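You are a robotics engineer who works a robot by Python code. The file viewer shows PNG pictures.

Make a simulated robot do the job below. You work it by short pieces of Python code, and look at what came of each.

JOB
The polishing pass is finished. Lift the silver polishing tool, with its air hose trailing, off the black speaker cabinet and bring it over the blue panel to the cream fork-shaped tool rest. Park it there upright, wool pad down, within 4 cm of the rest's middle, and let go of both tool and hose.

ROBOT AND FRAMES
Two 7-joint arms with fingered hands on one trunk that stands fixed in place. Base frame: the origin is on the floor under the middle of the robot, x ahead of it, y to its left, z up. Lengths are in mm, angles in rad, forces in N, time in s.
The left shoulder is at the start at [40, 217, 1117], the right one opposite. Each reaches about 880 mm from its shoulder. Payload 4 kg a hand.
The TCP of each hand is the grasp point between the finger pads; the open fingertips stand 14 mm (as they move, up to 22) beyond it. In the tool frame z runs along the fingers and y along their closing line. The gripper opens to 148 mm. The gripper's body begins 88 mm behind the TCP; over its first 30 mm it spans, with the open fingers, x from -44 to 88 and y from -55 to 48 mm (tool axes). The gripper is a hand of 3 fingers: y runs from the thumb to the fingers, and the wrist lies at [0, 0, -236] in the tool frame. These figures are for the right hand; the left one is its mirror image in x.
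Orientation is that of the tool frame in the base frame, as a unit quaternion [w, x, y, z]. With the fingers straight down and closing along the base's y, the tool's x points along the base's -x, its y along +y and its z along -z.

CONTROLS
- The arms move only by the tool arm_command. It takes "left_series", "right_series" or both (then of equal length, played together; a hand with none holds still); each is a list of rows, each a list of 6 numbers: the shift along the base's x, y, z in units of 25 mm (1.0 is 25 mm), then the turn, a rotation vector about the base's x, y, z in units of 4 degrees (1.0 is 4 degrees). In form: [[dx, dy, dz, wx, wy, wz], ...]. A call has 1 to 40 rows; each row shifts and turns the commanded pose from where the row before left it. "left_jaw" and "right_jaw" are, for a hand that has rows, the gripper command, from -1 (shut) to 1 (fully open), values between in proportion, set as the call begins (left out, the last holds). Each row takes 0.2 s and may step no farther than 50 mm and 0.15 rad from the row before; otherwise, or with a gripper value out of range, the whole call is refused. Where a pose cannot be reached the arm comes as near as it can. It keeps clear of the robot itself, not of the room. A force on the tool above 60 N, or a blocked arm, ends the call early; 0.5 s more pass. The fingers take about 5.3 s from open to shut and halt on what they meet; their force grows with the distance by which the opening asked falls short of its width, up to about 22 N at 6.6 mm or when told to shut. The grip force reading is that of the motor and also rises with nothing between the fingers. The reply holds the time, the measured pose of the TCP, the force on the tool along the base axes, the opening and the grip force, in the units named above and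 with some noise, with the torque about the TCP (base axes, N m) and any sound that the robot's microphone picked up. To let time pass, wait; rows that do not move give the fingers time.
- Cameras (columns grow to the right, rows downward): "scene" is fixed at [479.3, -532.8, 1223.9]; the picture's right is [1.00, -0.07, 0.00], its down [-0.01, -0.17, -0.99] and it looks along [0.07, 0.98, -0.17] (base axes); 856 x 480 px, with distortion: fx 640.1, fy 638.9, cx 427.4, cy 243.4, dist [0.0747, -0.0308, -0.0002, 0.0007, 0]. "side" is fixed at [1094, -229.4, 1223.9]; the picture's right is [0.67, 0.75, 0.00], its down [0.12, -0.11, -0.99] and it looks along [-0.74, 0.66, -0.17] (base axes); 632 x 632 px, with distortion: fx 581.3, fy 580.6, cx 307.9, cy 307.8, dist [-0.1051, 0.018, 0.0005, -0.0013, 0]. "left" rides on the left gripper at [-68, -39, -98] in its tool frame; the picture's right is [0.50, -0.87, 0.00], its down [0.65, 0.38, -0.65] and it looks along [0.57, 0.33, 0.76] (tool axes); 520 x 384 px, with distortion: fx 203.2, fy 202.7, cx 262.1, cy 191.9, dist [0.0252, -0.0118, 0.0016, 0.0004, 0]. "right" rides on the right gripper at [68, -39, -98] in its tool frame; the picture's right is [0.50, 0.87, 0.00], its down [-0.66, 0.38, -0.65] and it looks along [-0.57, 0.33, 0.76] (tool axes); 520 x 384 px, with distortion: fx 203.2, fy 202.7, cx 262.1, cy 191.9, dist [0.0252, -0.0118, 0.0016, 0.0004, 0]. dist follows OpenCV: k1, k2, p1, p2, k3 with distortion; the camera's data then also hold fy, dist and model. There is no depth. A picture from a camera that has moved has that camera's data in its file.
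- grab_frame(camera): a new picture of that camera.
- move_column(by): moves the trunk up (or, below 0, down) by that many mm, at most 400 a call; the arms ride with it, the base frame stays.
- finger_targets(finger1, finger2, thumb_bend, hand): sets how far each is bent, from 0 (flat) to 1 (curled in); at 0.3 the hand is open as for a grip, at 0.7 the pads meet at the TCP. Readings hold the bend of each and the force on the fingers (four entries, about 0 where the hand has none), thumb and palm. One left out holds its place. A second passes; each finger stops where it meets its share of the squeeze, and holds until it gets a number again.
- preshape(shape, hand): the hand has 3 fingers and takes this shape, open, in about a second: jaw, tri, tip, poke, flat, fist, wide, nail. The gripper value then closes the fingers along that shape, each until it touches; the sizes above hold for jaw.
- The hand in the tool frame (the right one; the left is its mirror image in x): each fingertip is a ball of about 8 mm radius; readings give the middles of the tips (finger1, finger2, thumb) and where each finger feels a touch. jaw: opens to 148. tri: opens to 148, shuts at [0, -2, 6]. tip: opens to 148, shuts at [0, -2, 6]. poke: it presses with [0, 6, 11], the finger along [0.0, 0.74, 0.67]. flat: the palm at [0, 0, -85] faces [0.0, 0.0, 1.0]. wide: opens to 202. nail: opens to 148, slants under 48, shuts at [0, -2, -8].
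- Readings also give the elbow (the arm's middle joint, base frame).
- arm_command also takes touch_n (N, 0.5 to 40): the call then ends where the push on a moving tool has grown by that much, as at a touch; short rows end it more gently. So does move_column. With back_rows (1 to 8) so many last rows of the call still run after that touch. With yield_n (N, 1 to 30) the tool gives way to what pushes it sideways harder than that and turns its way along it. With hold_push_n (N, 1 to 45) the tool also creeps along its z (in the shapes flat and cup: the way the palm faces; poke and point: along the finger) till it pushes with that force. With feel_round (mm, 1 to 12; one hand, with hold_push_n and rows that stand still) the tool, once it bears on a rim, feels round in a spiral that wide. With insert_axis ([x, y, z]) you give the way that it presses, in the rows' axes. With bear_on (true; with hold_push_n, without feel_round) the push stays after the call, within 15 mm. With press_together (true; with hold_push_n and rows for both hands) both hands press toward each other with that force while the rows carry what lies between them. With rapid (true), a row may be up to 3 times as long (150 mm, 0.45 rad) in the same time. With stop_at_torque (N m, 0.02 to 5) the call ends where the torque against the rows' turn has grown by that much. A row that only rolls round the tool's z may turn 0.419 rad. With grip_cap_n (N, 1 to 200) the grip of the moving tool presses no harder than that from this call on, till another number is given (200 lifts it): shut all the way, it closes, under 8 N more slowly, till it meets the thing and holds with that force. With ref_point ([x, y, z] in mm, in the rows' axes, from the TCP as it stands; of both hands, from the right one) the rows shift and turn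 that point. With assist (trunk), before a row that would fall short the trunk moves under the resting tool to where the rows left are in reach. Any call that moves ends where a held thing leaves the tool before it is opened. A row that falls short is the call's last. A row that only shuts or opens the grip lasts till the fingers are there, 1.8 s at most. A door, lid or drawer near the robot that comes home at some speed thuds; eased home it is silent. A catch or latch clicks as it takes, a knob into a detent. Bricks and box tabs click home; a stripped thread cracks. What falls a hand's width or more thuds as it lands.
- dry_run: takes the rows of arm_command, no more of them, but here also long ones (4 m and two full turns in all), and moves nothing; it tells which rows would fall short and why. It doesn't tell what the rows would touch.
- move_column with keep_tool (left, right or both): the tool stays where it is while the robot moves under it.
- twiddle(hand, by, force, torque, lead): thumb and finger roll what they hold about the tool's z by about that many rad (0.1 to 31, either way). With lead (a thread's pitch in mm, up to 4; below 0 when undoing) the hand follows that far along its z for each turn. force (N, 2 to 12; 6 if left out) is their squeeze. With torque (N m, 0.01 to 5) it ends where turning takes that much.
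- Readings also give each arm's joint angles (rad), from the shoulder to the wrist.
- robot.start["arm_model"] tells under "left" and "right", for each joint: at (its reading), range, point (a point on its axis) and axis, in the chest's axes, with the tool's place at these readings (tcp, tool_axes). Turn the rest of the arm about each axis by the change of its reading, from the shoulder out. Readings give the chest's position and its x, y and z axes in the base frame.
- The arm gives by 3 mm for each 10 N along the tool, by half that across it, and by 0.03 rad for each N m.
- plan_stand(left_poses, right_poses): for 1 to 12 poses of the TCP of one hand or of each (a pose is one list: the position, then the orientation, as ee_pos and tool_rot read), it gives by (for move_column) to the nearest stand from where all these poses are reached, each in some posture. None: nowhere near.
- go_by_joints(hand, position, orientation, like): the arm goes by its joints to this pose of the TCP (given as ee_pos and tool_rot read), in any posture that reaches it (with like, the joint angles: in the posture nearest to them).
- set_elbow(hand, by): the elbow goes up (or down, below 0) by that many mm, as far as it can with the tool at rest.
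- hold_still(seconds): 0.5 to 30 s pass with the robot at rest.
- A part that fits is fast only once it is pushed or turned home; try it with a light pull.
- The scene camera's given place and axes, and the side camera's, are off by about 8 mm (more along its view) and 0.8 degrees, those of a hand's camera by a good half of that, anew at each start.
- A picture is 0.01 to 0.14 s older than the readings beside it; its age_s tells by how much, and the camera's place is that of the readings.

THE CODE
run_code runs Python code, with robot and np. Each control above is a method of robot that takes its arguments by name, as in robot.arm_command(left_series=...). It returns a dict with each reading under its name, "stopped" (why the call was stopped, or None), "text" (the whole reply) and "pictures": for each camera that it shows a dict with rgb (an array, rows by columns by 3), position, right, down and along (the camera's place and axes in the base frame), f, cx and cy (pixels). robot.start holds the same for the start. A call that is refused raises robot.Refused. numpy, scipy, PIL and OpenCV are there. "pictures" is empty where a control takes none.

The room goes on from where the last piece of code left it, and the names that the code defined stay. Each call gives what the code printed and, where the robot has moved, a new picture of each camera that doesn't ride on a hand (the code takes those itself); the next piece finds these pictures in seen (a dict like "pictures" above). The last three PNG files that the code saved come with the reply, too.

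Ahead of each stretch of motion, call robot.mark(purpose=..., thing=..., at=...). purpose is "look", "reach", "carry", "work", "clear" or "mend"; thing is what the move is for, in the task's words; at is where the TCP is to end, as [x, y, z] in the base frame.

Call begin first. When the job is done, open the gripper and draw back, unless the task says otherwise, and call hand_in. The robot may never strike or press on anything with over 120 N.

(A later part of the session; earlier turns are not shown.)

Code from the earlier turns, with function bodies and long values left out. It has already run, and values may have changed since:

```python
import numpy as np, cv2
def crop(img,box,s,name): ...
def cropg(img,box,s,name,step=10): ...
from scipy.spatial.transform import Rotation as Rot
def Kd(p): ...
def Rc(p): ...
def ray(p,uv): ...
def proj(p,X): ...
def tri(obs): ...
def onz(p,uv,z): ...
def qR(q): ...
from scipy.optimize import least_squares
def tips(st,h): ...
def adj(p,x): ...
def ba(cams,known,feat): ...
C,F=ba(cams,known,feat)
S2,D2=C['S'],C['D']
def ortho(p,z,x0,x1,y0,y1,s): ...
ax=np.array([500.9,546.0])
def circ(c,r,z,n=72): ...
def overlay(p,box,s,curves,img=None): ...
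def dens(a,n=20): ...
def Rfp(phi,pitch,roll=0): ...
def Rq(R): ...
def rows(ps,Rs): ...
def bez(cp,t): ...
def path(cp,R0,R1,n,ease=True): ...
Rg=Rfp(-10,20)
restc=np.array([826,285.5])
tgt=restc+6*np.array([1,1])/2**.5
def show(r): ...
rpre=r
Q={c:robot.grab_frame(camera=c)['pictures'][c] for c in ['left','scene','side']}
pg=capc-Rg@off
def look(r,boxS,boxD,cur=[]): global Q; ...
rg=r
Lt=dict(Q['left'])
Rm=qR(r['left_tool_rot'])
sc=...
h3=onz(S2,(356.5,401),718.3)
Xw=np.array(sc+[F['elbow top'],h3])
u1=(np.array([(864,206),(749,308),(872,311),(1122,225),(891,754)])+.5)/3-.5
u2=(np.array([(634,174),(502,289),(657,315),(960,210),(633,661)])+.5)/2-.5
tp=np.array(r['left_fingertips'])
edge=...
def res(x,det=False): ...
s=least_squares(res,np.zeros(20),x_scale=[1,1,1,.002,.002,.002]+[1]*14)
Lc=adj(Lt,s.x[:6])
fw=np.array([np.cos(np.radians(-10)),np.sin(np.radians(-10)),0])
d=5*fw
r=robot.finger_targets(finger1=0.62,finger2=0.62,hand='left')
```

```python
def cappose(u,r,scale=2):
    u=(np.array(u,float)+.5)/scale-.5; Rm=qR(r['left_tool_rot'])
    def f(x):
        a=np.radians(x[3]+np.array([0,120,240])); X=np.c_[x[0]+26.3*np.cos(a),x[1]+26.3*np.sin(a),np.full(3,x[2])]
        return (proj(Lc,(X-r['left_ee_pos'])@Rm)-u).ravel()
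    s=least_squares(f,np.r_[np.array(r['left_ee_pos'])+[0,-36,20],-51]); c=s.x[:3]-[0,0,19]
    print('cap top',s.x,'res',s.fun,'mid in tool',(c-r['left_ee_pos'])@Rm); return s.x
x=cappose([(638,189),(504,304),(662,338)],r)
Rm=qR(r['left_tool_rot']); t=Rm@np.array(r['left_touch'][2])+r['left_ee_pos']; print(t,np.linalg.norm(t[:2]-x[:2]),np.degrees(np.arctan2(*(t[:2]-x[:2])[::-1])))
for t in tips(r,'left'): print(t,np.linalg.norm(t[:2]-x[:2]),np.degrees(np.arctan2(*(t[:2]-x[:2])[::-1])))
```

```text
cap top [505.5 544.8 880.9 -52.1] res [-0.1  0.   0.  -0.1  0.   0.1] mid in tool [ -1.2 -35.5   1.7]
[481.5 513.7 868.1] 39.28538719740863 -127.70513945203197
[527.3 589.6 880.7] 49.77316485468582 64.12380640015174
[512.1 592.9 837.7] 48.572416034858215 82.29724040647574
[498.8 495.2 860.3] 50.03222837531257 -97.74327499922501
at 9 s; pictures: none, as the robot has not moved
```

```python
lf=Rg[:,1]
d=3.5*fw-2*lf+np.array([0,0,-6.5])
robot.mark(purpose='reach',thing='silver polishing tool',at=[float(v) for v in np.array(r['left_ee_pos'])+d])
r=robot.arm_command(left_series=[list(map(float,np.r_[d/50,0,0,0]))]*2); show(r)
r=robot.finger_targets(finger1=0.8,finger2=0.8,thumb_bend=0.6,hand='left'); show(r)
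look(r,(300,270,480,450),(320,345,500,525))
```

```text
None {'time': 9.9, 'left_ee_pos': [511.8, 578.8, 855.7], 'left_tool_rot': [0.572, 0.071, 0.816, -0.049], 'left_force': [-1.4, -2.5, 0.1], 'left_torque': [0.02, 0.01, -0.03], 'left_grip_width': 82.3, 'left_gripper_force': 1.3, 'left_shape': 'fingers', 'left_bend': [0.62, 0.62, 0.32], 'left_finger forces': [0.1, 0.0, 0.1, 0.0, 2.2, 0.0], 'left_fingertips': [[-20.4, 10.5, 5.9], [20.3, 11.3, 5.6], [-0.7, -84.0, 5.5]], 'left_touch': [None, None, [-3.9, -68.0, -20.5]], 'left_joint angles': [1.597, 0.469, 2.22, 1.557, 1.639, 2.248, 1.489], 'left_elbow': [354.2, 400.3, 1104.5], "left joints allow a turn about the tool's z of": [5.411, -1.396], 'chest position': [4.3, 1.6, 1116.6]}
None {'time': 11.0, 'left_ee_pos': [512.4, 580.4, 855.6], 'left_tool_rot': [0.573, 0.07, 0.815, -0.048], 'left_force': [1.2, 2.7, -0.9], 'left_mean force': [-0.91, -0.72, -0.44], 'left_torque': [0.06, 0.01, -0.02], 'left_grip_width': 70.5, 'left_gripper_force': 4.3, 'left_shape': 'fingers', 'left_bend': [0.72, 0.72, 0.35], 'left_finger forces': [0.0, 0.0, 0.0, 0.1, 8.4, 0.0], 'left_fingertips': [[-5.5, 3.4, -1.3], [5.9, 4.1, -0.6], [-0.3, -82.5, 5.0]], 'left_touch': [None, None, [-1.8, -69.0, -19.1]], 'left_joint angles': [1.597, 0.469, 2.218, 1.559, 1.642, 2.246, 1.487], 'left_elbow': [354.2, 400.3, 1104.5], 'chest position': [4.9, 3.1, 1116.4]}
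[[513.6 583.6 861.2]
 [510.6 584.9 850.3]
 [503.2 498.3 854. ]]
at 11 s; pictures: scene, side, a.png, b.png, c.png
```

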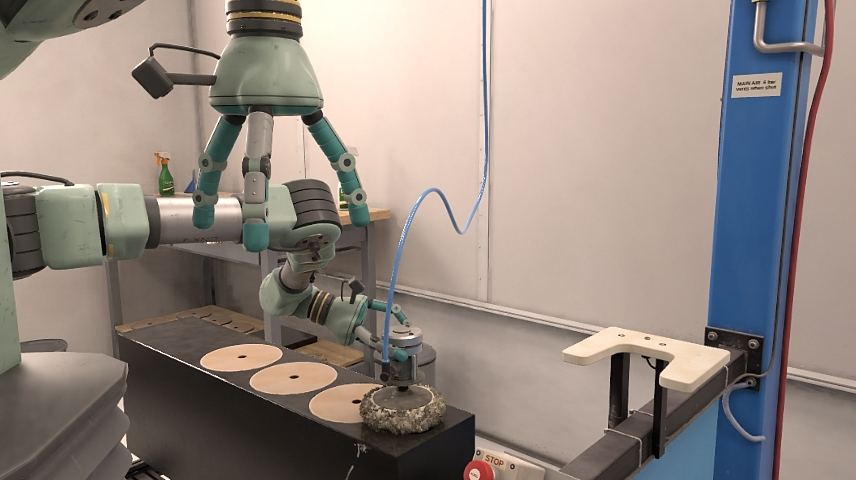

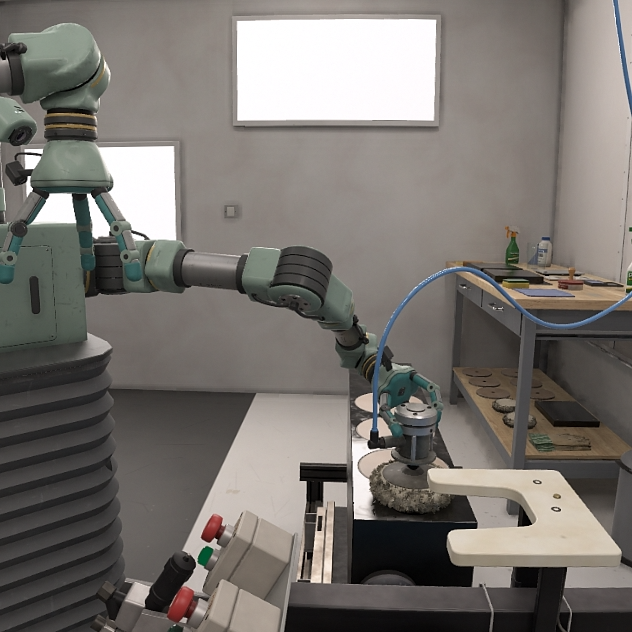

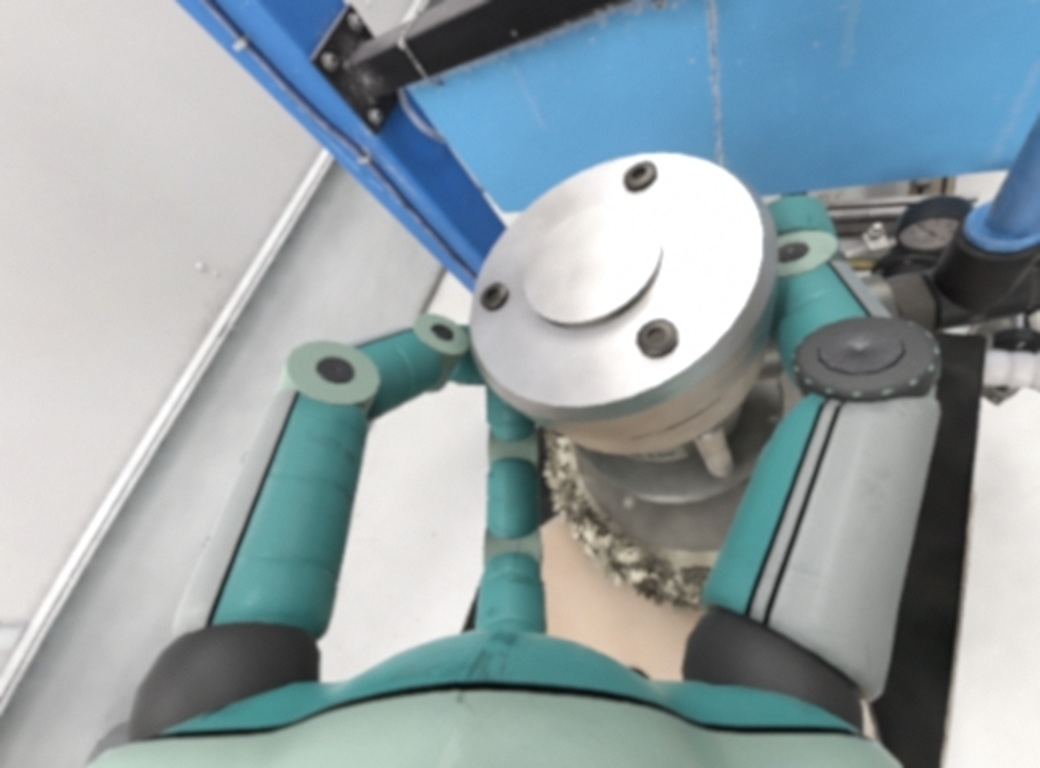

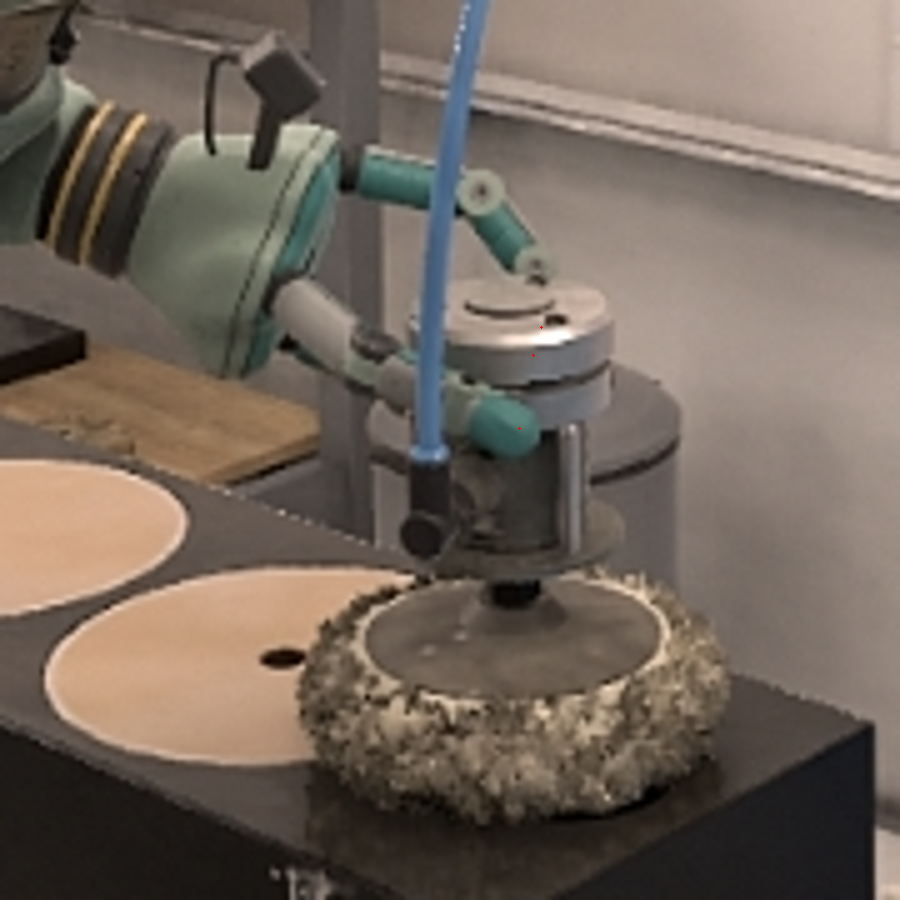

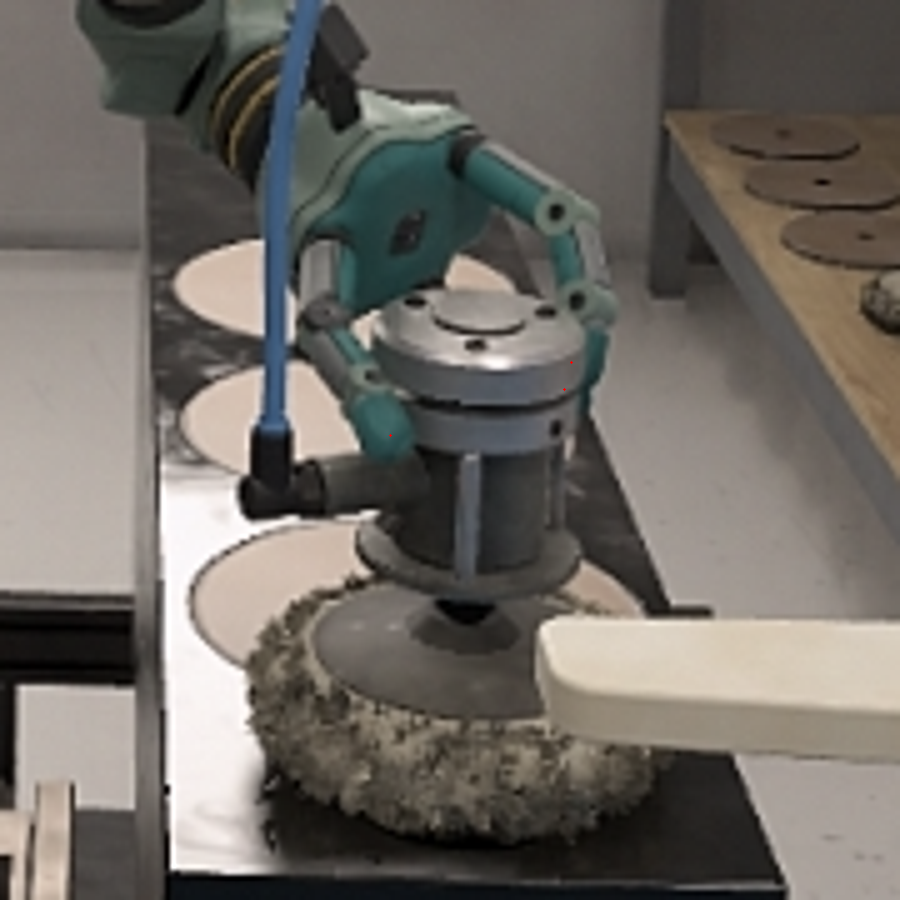

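```python
r=robot.hold_still(seconds=0.6); show(r)
look(r,(300,270,480,450),(320,345,500,525))
```

```text
None {'time': 11.8, 'left_ee_pos': [512.4, 580.3, 855.6], 'left_tool_rot': [0.573, 0.07, 0.815, -0.048], 'left_force': [0.5, 2.7, -1.0], 'left_mean force': [0.8, 2.41, -0.92], 'left_torque': [0.08, -0.05, -0.01], 'left_grip_width': 70.0, 'left_gripper_force': 3.7, 'left_shape': 'fingers', 'left_bend': [0.72, 0.72, 0.35], 'left_finger forces': [0.1, 0.0, 0.0, 0.0, 8.0, 0.0], 'left_fingertips': [[-6.0, 3.7, -0.4], [5.9, 4.1, -0.6], [0.5, -81.5, 5.3]], 'left_touch': [None, None, [-2.0, -69.3, -17.6]], 'left_joint angles': [1.597, 0.469, 2.218, 1.559, 1.642, 2.246, 1.487], 'left_elbow': [353.8, 399.9, 1108.2], 'chest position': [4.9, 3.2, 1116.4]}
[[514.7 583.7 861.4]
 [510.6 584.8 850.3]
 [503.4 499.2 853.2]]
at 12 s; pictures: scene, side, a.png, b.png, c.png
```

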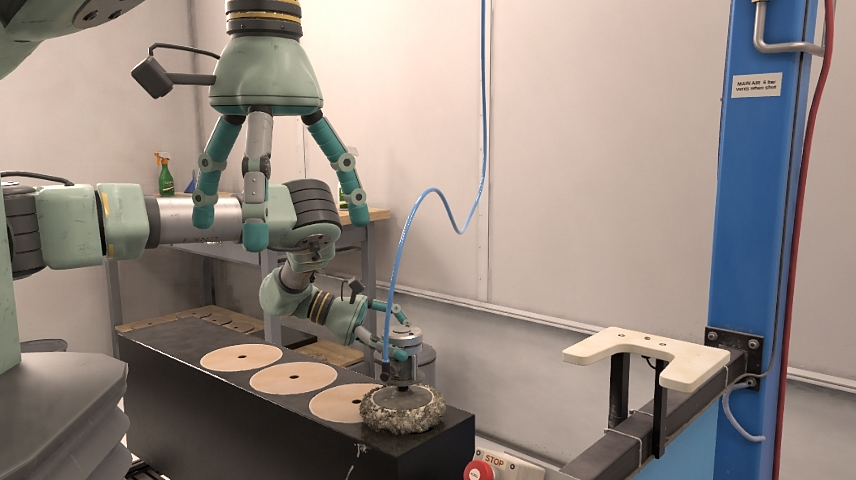

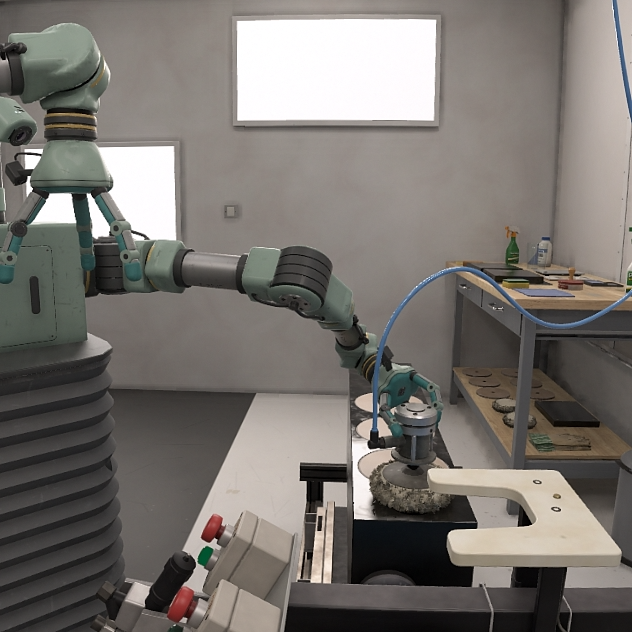

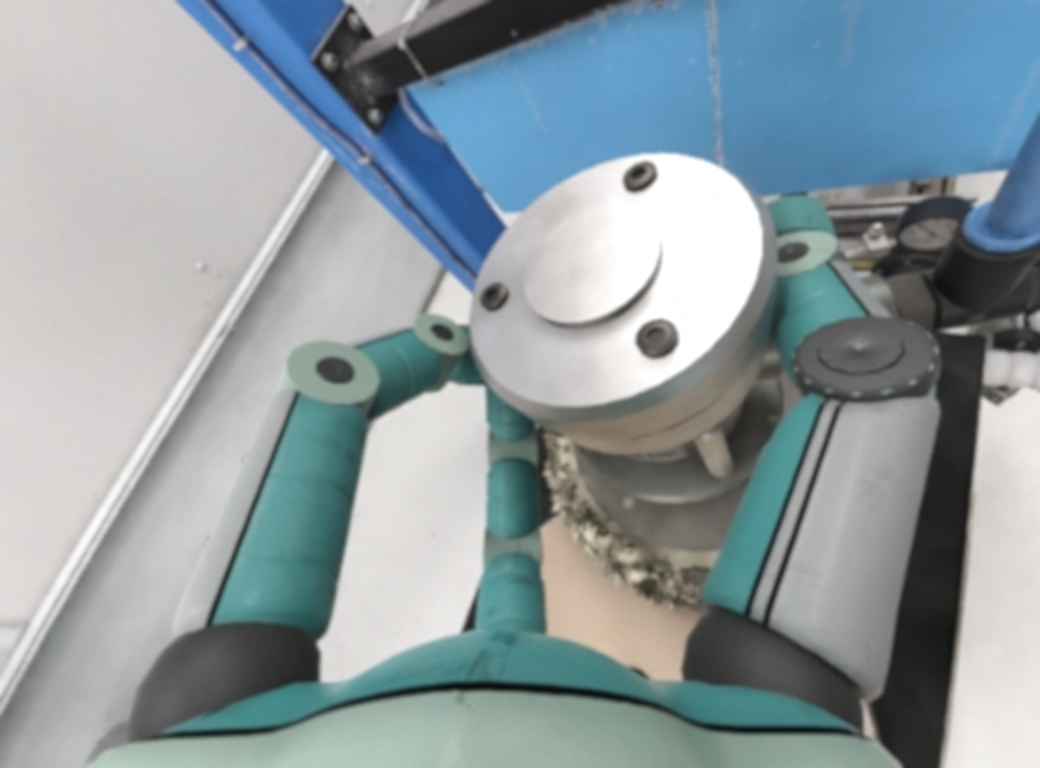

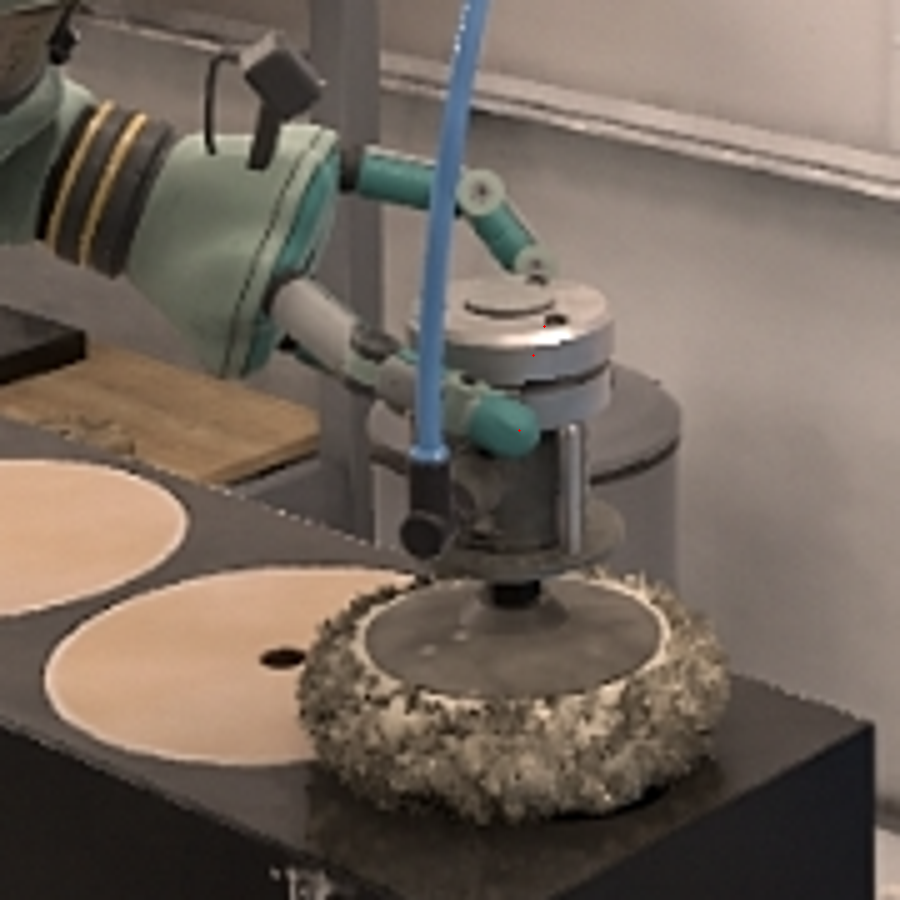

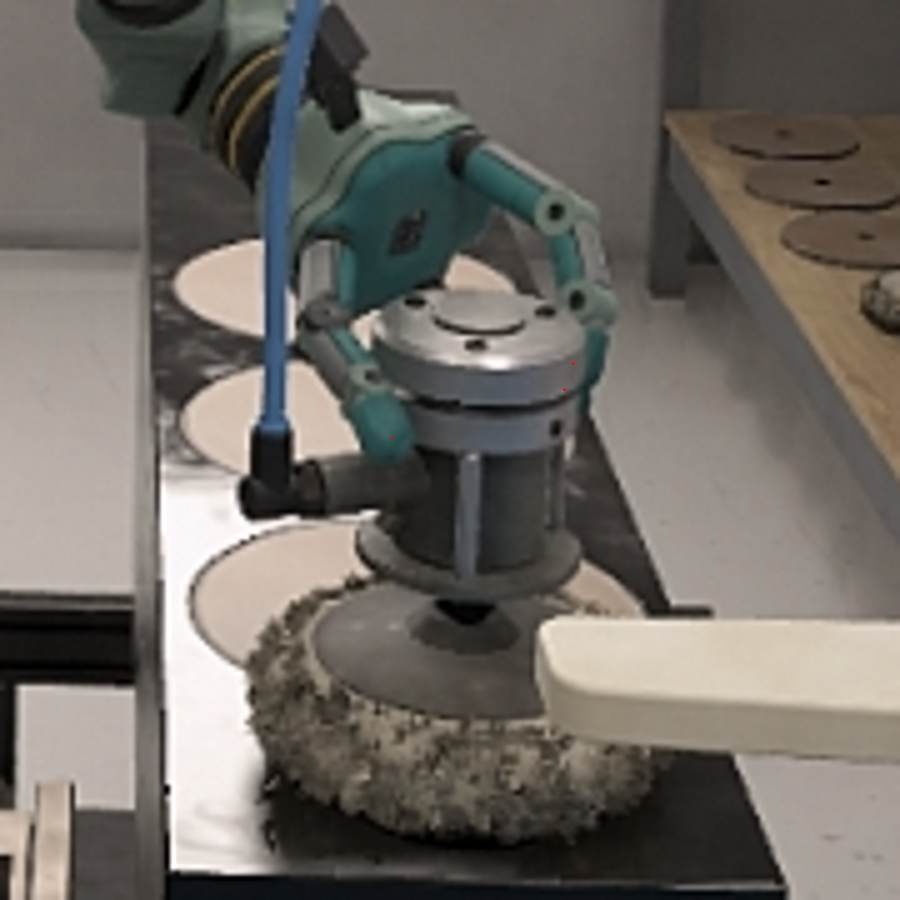

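```python
r=robot.finger_targets(thumb_bend=0.7,hand='left'); show(r)
look(r,(300,270,480,450),(320,345,500,525))
```

```text
None {'time': 12.6, 'left_ee_pos': [511.9, 578.8, 855.0], 'left_tool_rot': [0.573, 0.073, 0.815, -0.049], 'left_force': [-1.1, -1.9, 1.4], 'left_mean force': [-0.06, -0.12, -0.54], 'left_torque': [0.19, -0.06, -0.02], 'left_grip_width': 67.8, 'left_gripper_force': 13.3, 'left_shape': 'fingers', 'left_bend': [0.72, 0.72, 0.37], 'left_finger forces': [11.2, 0.0, 0.0, 0.0, 15.9, 0.0], 'left_fingertips': [[-6.4, 5.2, -0.8], [6.4, 5.0, -0.2], [0.1, -78.2, 5.2]], 'left_touch': [[-2.5, 2.4, -1.9], None, [-0.5, -67.0, -15.4]], 'left_joint angles': [1.597, 0.468, 2.22, 1.562, 1.642, 2.246, 1.484], 'left_elbow': [355.7, 405.2, 1108.3], 'chest position': [3.9, 1.3, 1116.6]}
[[514.2 583.6 861.3]
 [510.5 584.2 849.1]
 [503.  501.  852.8]]
at 13 s; pictures: scene, side, a.png, b.png, c.png
```

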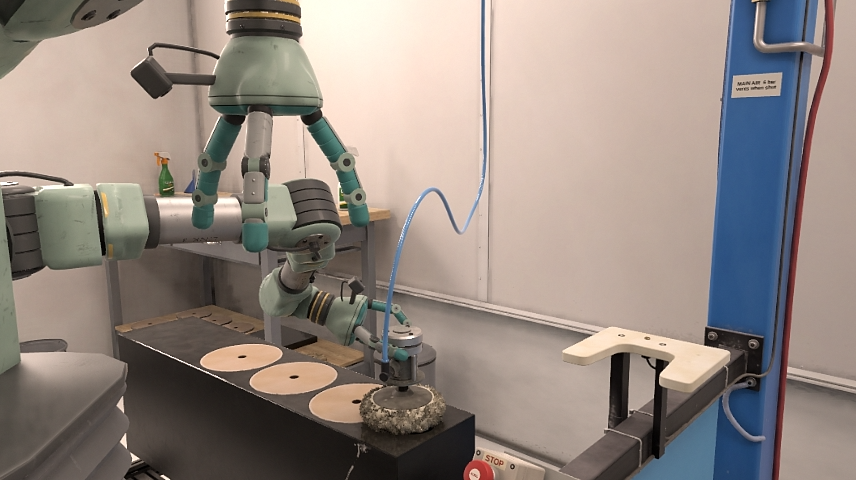

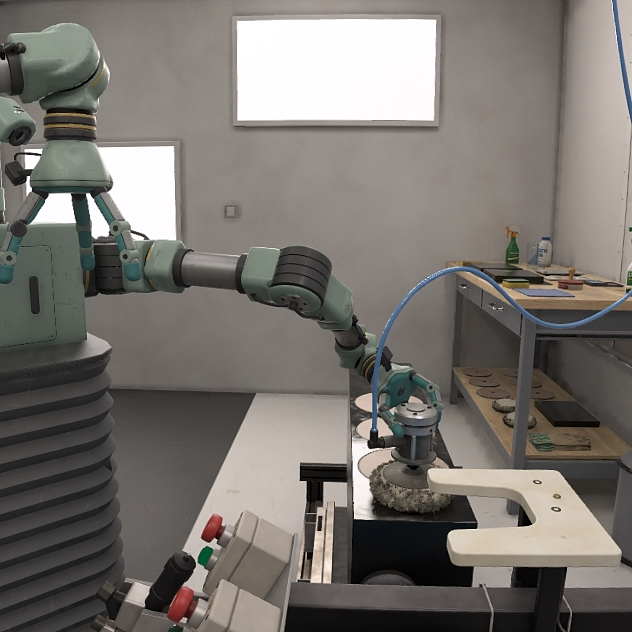

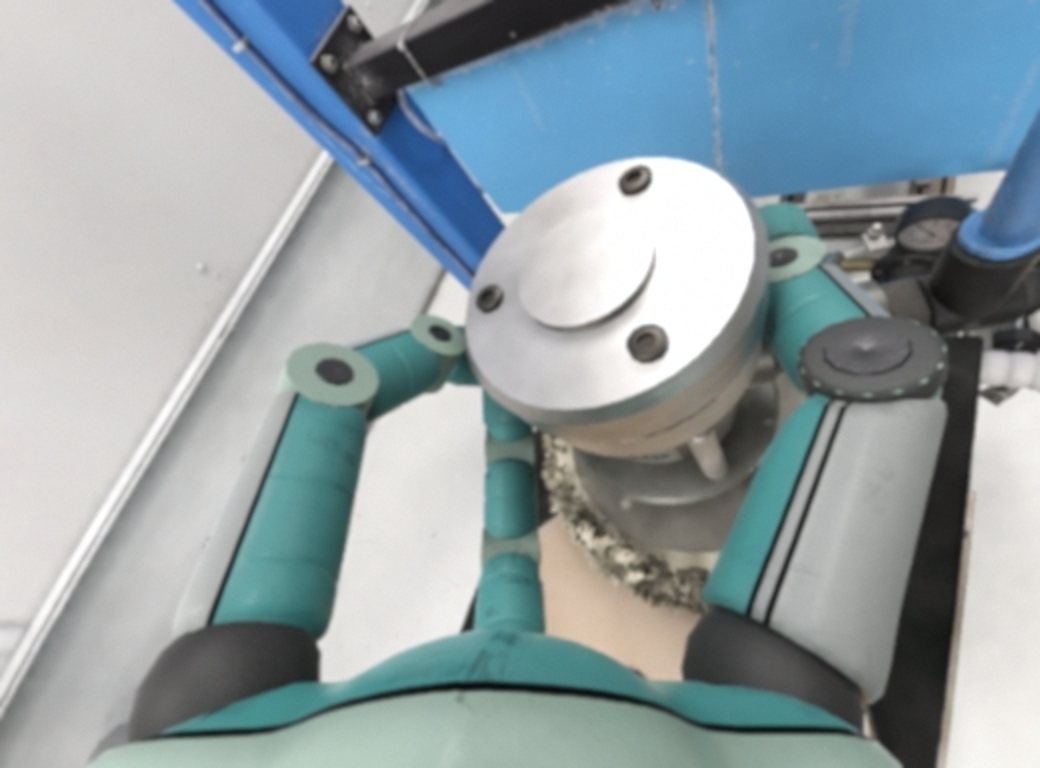

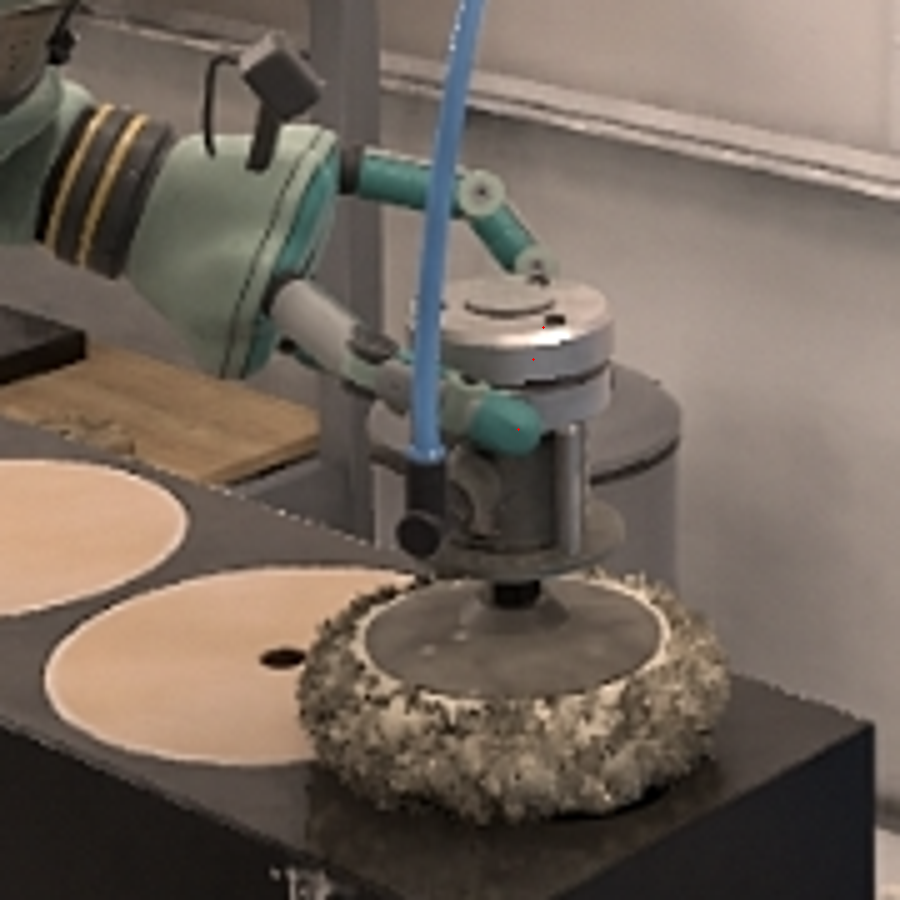

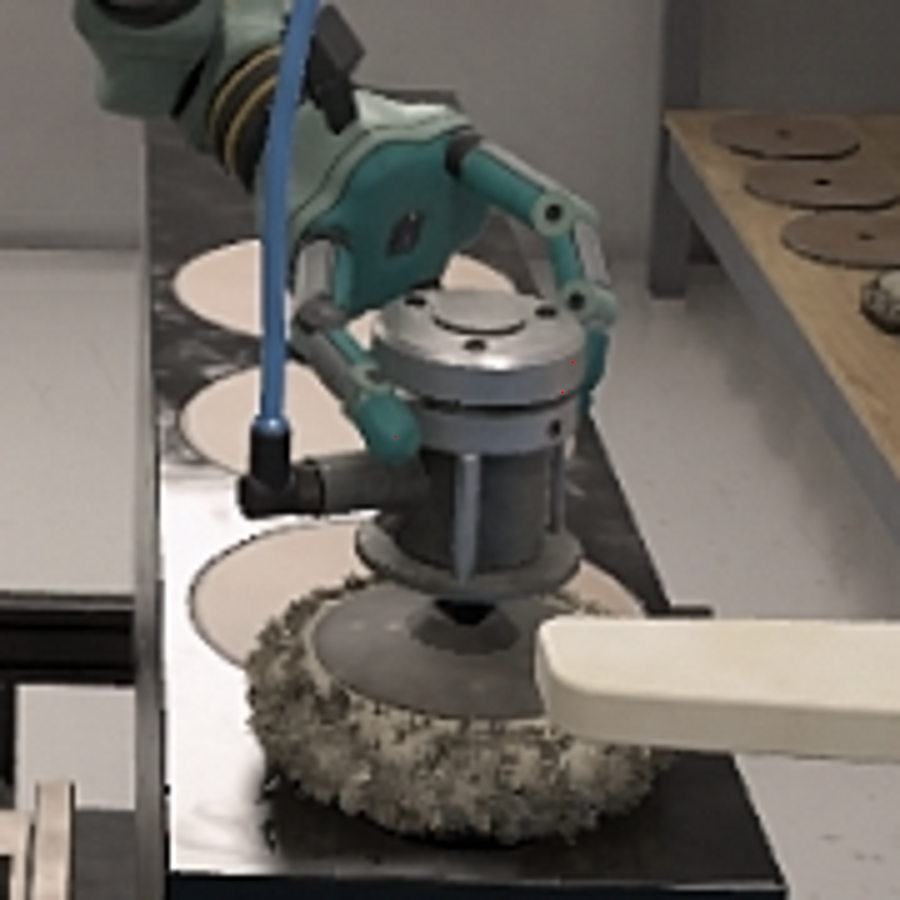

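```python
rgr=r; Qg=Q; pgr=np.array(r['left_ee_pos'])
pe=pgr+np.r_[tgt-ax,929-718.3]
robot.mark(purpose='carry',thing='silver polishing tool',at=[float(v) for v in pe])
r=robot.arm_command(left_series=[[0,0,z/25,0,0,0] for z in (2,4,6,6,4)]); show(r)
look(r,(300,270,480,450),(320,345,500,525))
```

```text
stopped in row 5 (left hand): the held thing left the tool; the commanded pose is now the measured one {'time': 14.4, 'left_ee_pos': [512.1, 578.9, 870.3], 'left_tool_rot': [0.573, 0.076, 0.815, -0.039], 'left_force': [-0.1, -0.9, -10.9], 'left_torque': [0.42, -0.14, -0.04], 'left_grip_width': 67.9, 'left_gripper_force': 7.7, 'left_shape': 'fingers', 'left_bend': [0.72, 0.72, 0.37], 'left_finger forces': [0.0, 0.0, 0.0, 0.1, 15.3, 0.0], 'left_fingertips': [[-5.0, 5.2, 0.1], [7.5, 5.1, -1.0], [0.3, -77.5, 5.1]], 'left_touch': [None, None, [-0.8, -66.4, -15.7]], 'left_joint angles': [1.642, 0.456, 2.19, 1.602, 1.616, 2.26, 1.459], 'left_elbow': [356.4, 398.2, 1121.0], "left joints allow a turn about the tool's z of": [5.585, -1.396], 'chest position': [5.4, 2.9, 1116.8]}
[[514.7 583.6 875.1]
 [509.5 584.7 863.7]
 [503.7 501.8 866.5]]
at 14 s; pictures: scene, side, a.png, b.png, c.png
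```

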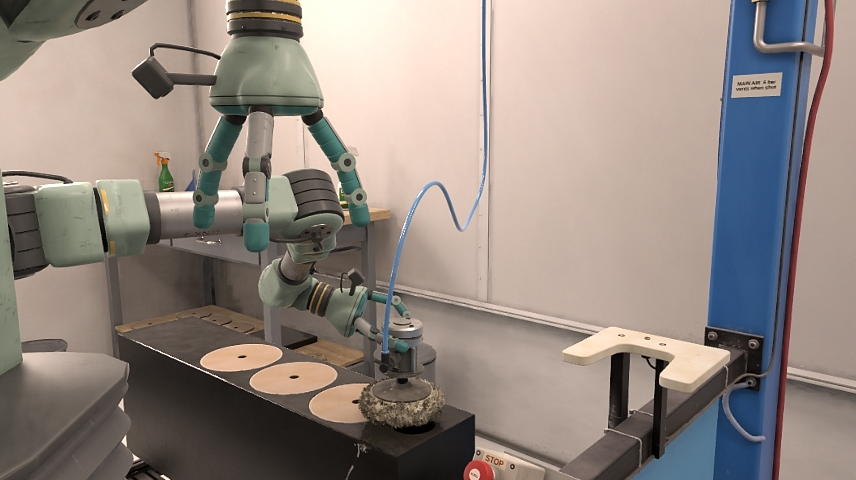

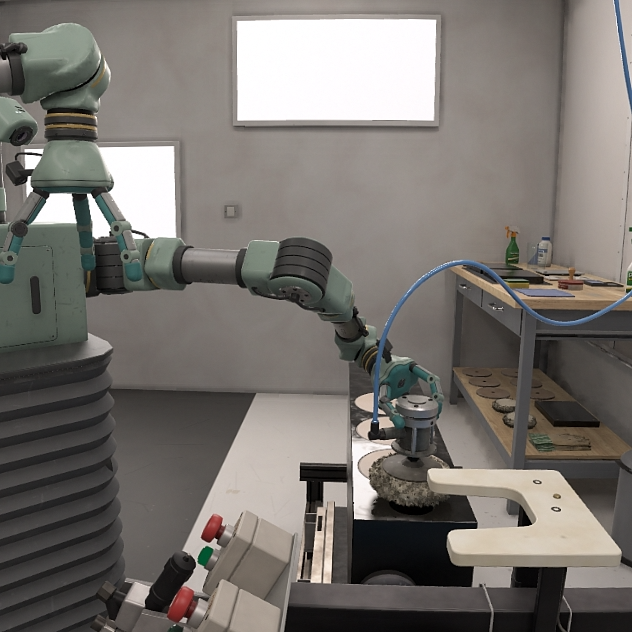

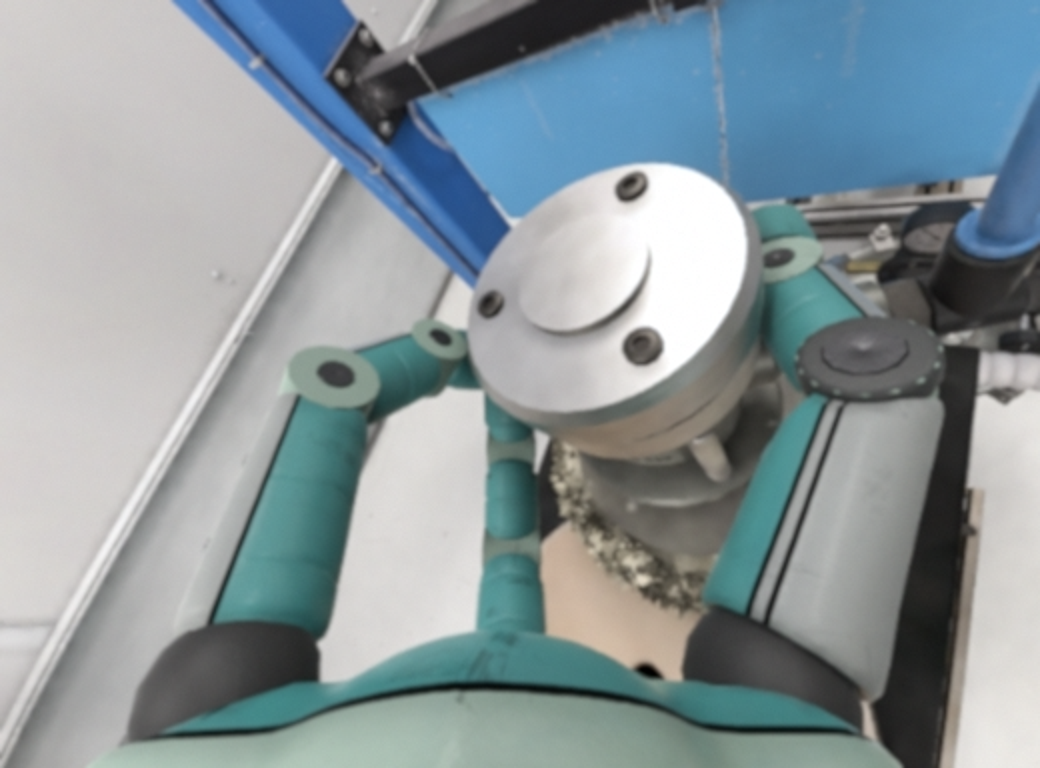

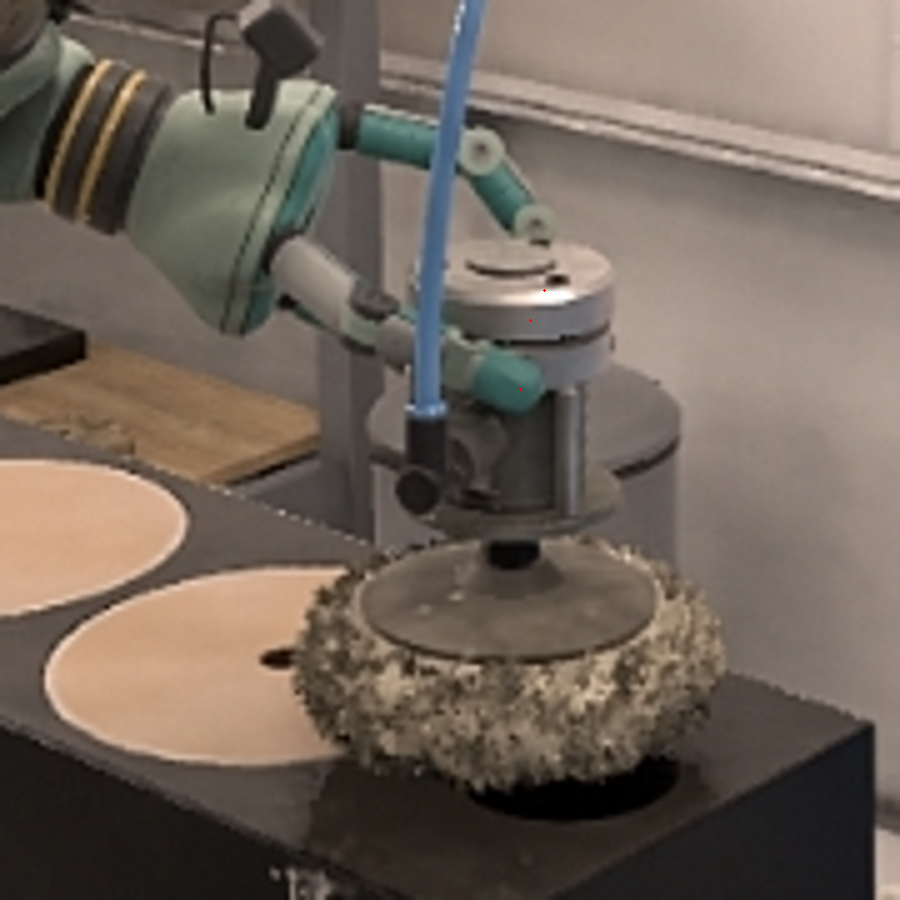

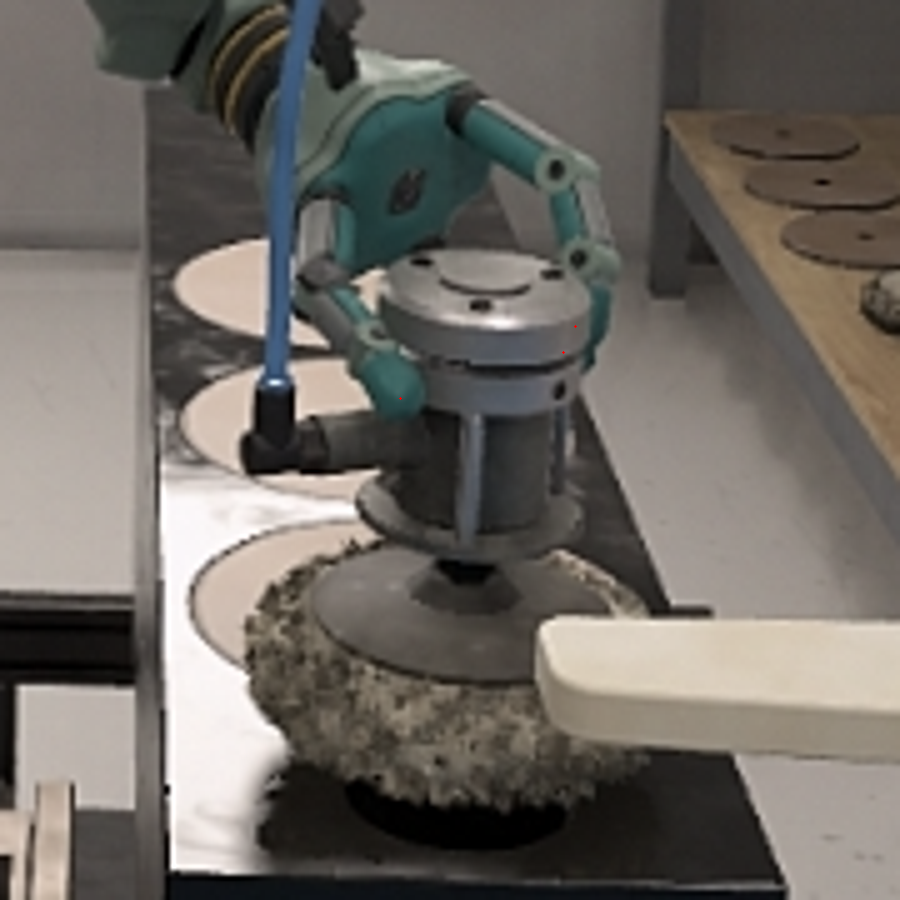

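```python
def flow(a,b):
    A=cv2.cvtColor(a,cv2.COLOR_RGB2GRAY);B=cv2.cvtColor(b,cv2.COLOR_RGB2GRAY)
    p=np.float32([[315.5,92.5],[244.5,151.5],[321,172.5],[497,122],[355,228],[389,128],[220,168]]).reshape(-1,1,2)
    q,s_,e=cv2.calcOpticalFlowPyrLK(A,B,p,None,winSize=(17,17),maxLevel=2); return np.round((q-p)[:,0].astype(float),2).tolist()
I0=Q['left']['rgb']
r=robot.hold_still(seconds=1.0); show(r)
I1=robot.grab_frame(camera='left')['pictures']['left']['rgb']
print(flow(I0,I1))
```

```text
None {'time': 15.4, 'left_ee_pos': [512.3, 579.1, 869.9], 'left_tool_rot': [0.573, 0.077, 0.815, -0.039], 'left_force': [0.5, -0.3, -11.3], 'left_mean force': [-0.12, 0.18, -11.16], 'left_torque': [0.39, -0.12, 0.01], 'left_grip_width': 67.9, 'left_gripper_force': 7.5, 'left_shape': 'fingers', 'left_bend': [0.72, 0.72, 0.37], 'left_finger forces': [0.0, 0.0, 0.1, 0.0, 15.3, 0.0], 'left_fingertips': [[-5.0, 5.2, 0.1], [7.5, 5.1, -1.0], [0.3, -77.5, 5.1]], 'left_touch': [None, None, [-0.5, -66.3, -16.0]], 'left_joint angles': [1.639, 0.457, 2.19, 1.6, 1.618, 2.258, 1.461], 'left_elbow': [355.1, 400.4, 1120.2], 'chest position': [5.4, 2.9, 1116.8]}
[[-0.01, 0.02], [0.0, 0.02], [-0.01, 0.03], [0.04, -0.01], [0.03, 0.04], [-0.06, 0.02], [0.01, 0.04]]
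at 15 s; pictures: scene, side
```

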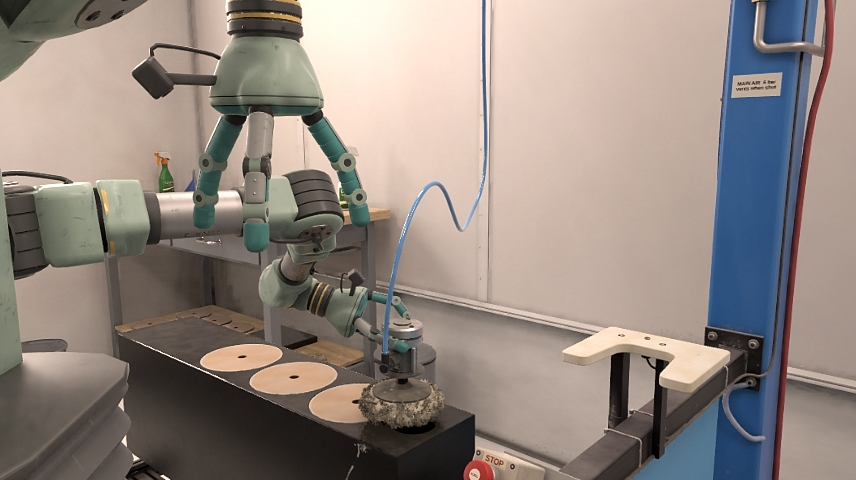

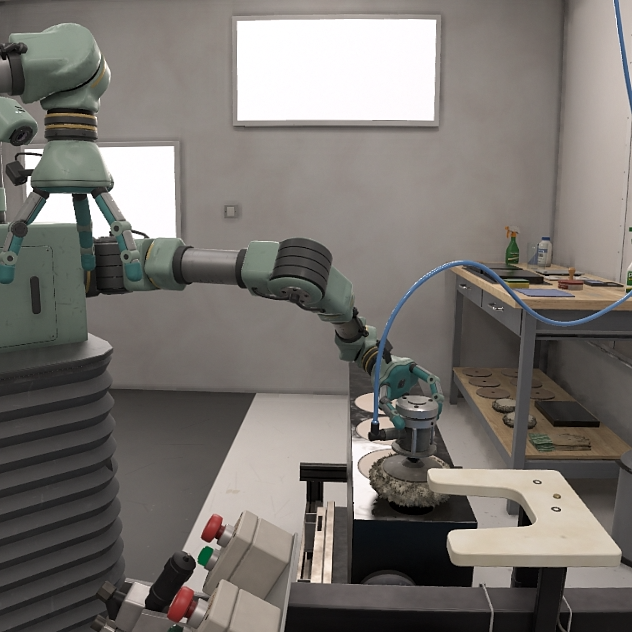

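```python
pc=np.array(r['left_ee_pos']); Rn=qR(r['left_tool_rot']); Rw=qR(rgr['left_tool_rot'])
Rw=Rot.from_rotvec([0,-np.radians(0.7),0]).as_matrix()@Rw
ph=pe+[0,0,32]
ps,Rs=path([pc,pc+[15,-12,235],ph+[-150,118,65],ph],Rn,Rw,26)
nn=np.array([-1,1])/2**.5
cl=[]
for p in ps:
    c=p-pgr+np.r_[ax,718.3]; cl.append((round((c[:2]-restc)@nn-86-80),round(c[2]-929)))
print(cl)
assert all(a>35 or b>28 for a,b in cl)
rw=rows(ps,Rs); dr=robot.dry_run(left_series=rw)['text']; print(dr)
assert 'every row' in dr
r=robot.arm_command(left_series=rw); show(r)
look(r,(540,170,750,400),(410,330,632,580))
print(flow(I1,Q['left']['rgb']))
```

```text
[(248, -196), (248, -193), (247, -186), (246, -175), (244, -160), (240, -142), (234, -121), (226, -98), (215, -74), (201, -50), (182, -26), (160, -4), (134, 14), (106, 30), (76, 42), (46, 50), (15, 55), (-15, 57), (-43, 56), (-69, 54), (-93, 51), (-114, 47), (-132, 42), (-146, 38), (-157, 35), (-164, 33), (-166, 32)]
every row is in reach
left fingertips at the last pose, as now bent (base frame): [[843.0, 327.0, 1105.0], [839.0, 328.0, 1094.0], [832.0, 246.0, 1099.0]]
None {'time': 21.0, 'left_ee_pos': [843.2, 323.0, 1099.3], 'left_tool_rot': [0.58, 0.073, 0.81, -0.046], 'left_force': [0.2, -0.6, -11.4], 'left_torque': [0.42, -0.14, 0.05], 'left_grip_width': 67.7, 'left_gripper_force': 7.6, 'left_shape': 'fingers', 'left_bend': [0.73, 0.72, 0.37], 'left_finger forces': [0.0, 0.1, 0.0, 0.0, 15.2, 0.0], 'left_fingertips': [[-4.4, 5.8, -0.1], [7.5, 5.1, -1.0], [0.3, -77.5, 5.1]], 'left_touch': [None, None, [-0.3, -67.2, -15.6]], 'left_joint angles': [1.805, -0.164, 1.866, 0.988, 2.162, 1.117, 2.96], 'left_elbow': [396.5, 186.1, 1193.6], "left joints allow a turn about the tool's z of": [6.283, 0.0], 'chest position': [8.9, 1.4, 1115.9]}
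[[ 845.5  328.4 1103.6]
 [ 840.8  328.7 1092.6]
 [ 834.6  245.9 1096.6]]
[[-0.73, 0.69], [0.0, 1.41], [-0.4, 1.31], [0.3, -1.21], [1.28, 0.55], [-0.65, 0.01], [0.42, 0.76]]
at 21 s; pictures: scene, side, a.png, b.png, c.png
```

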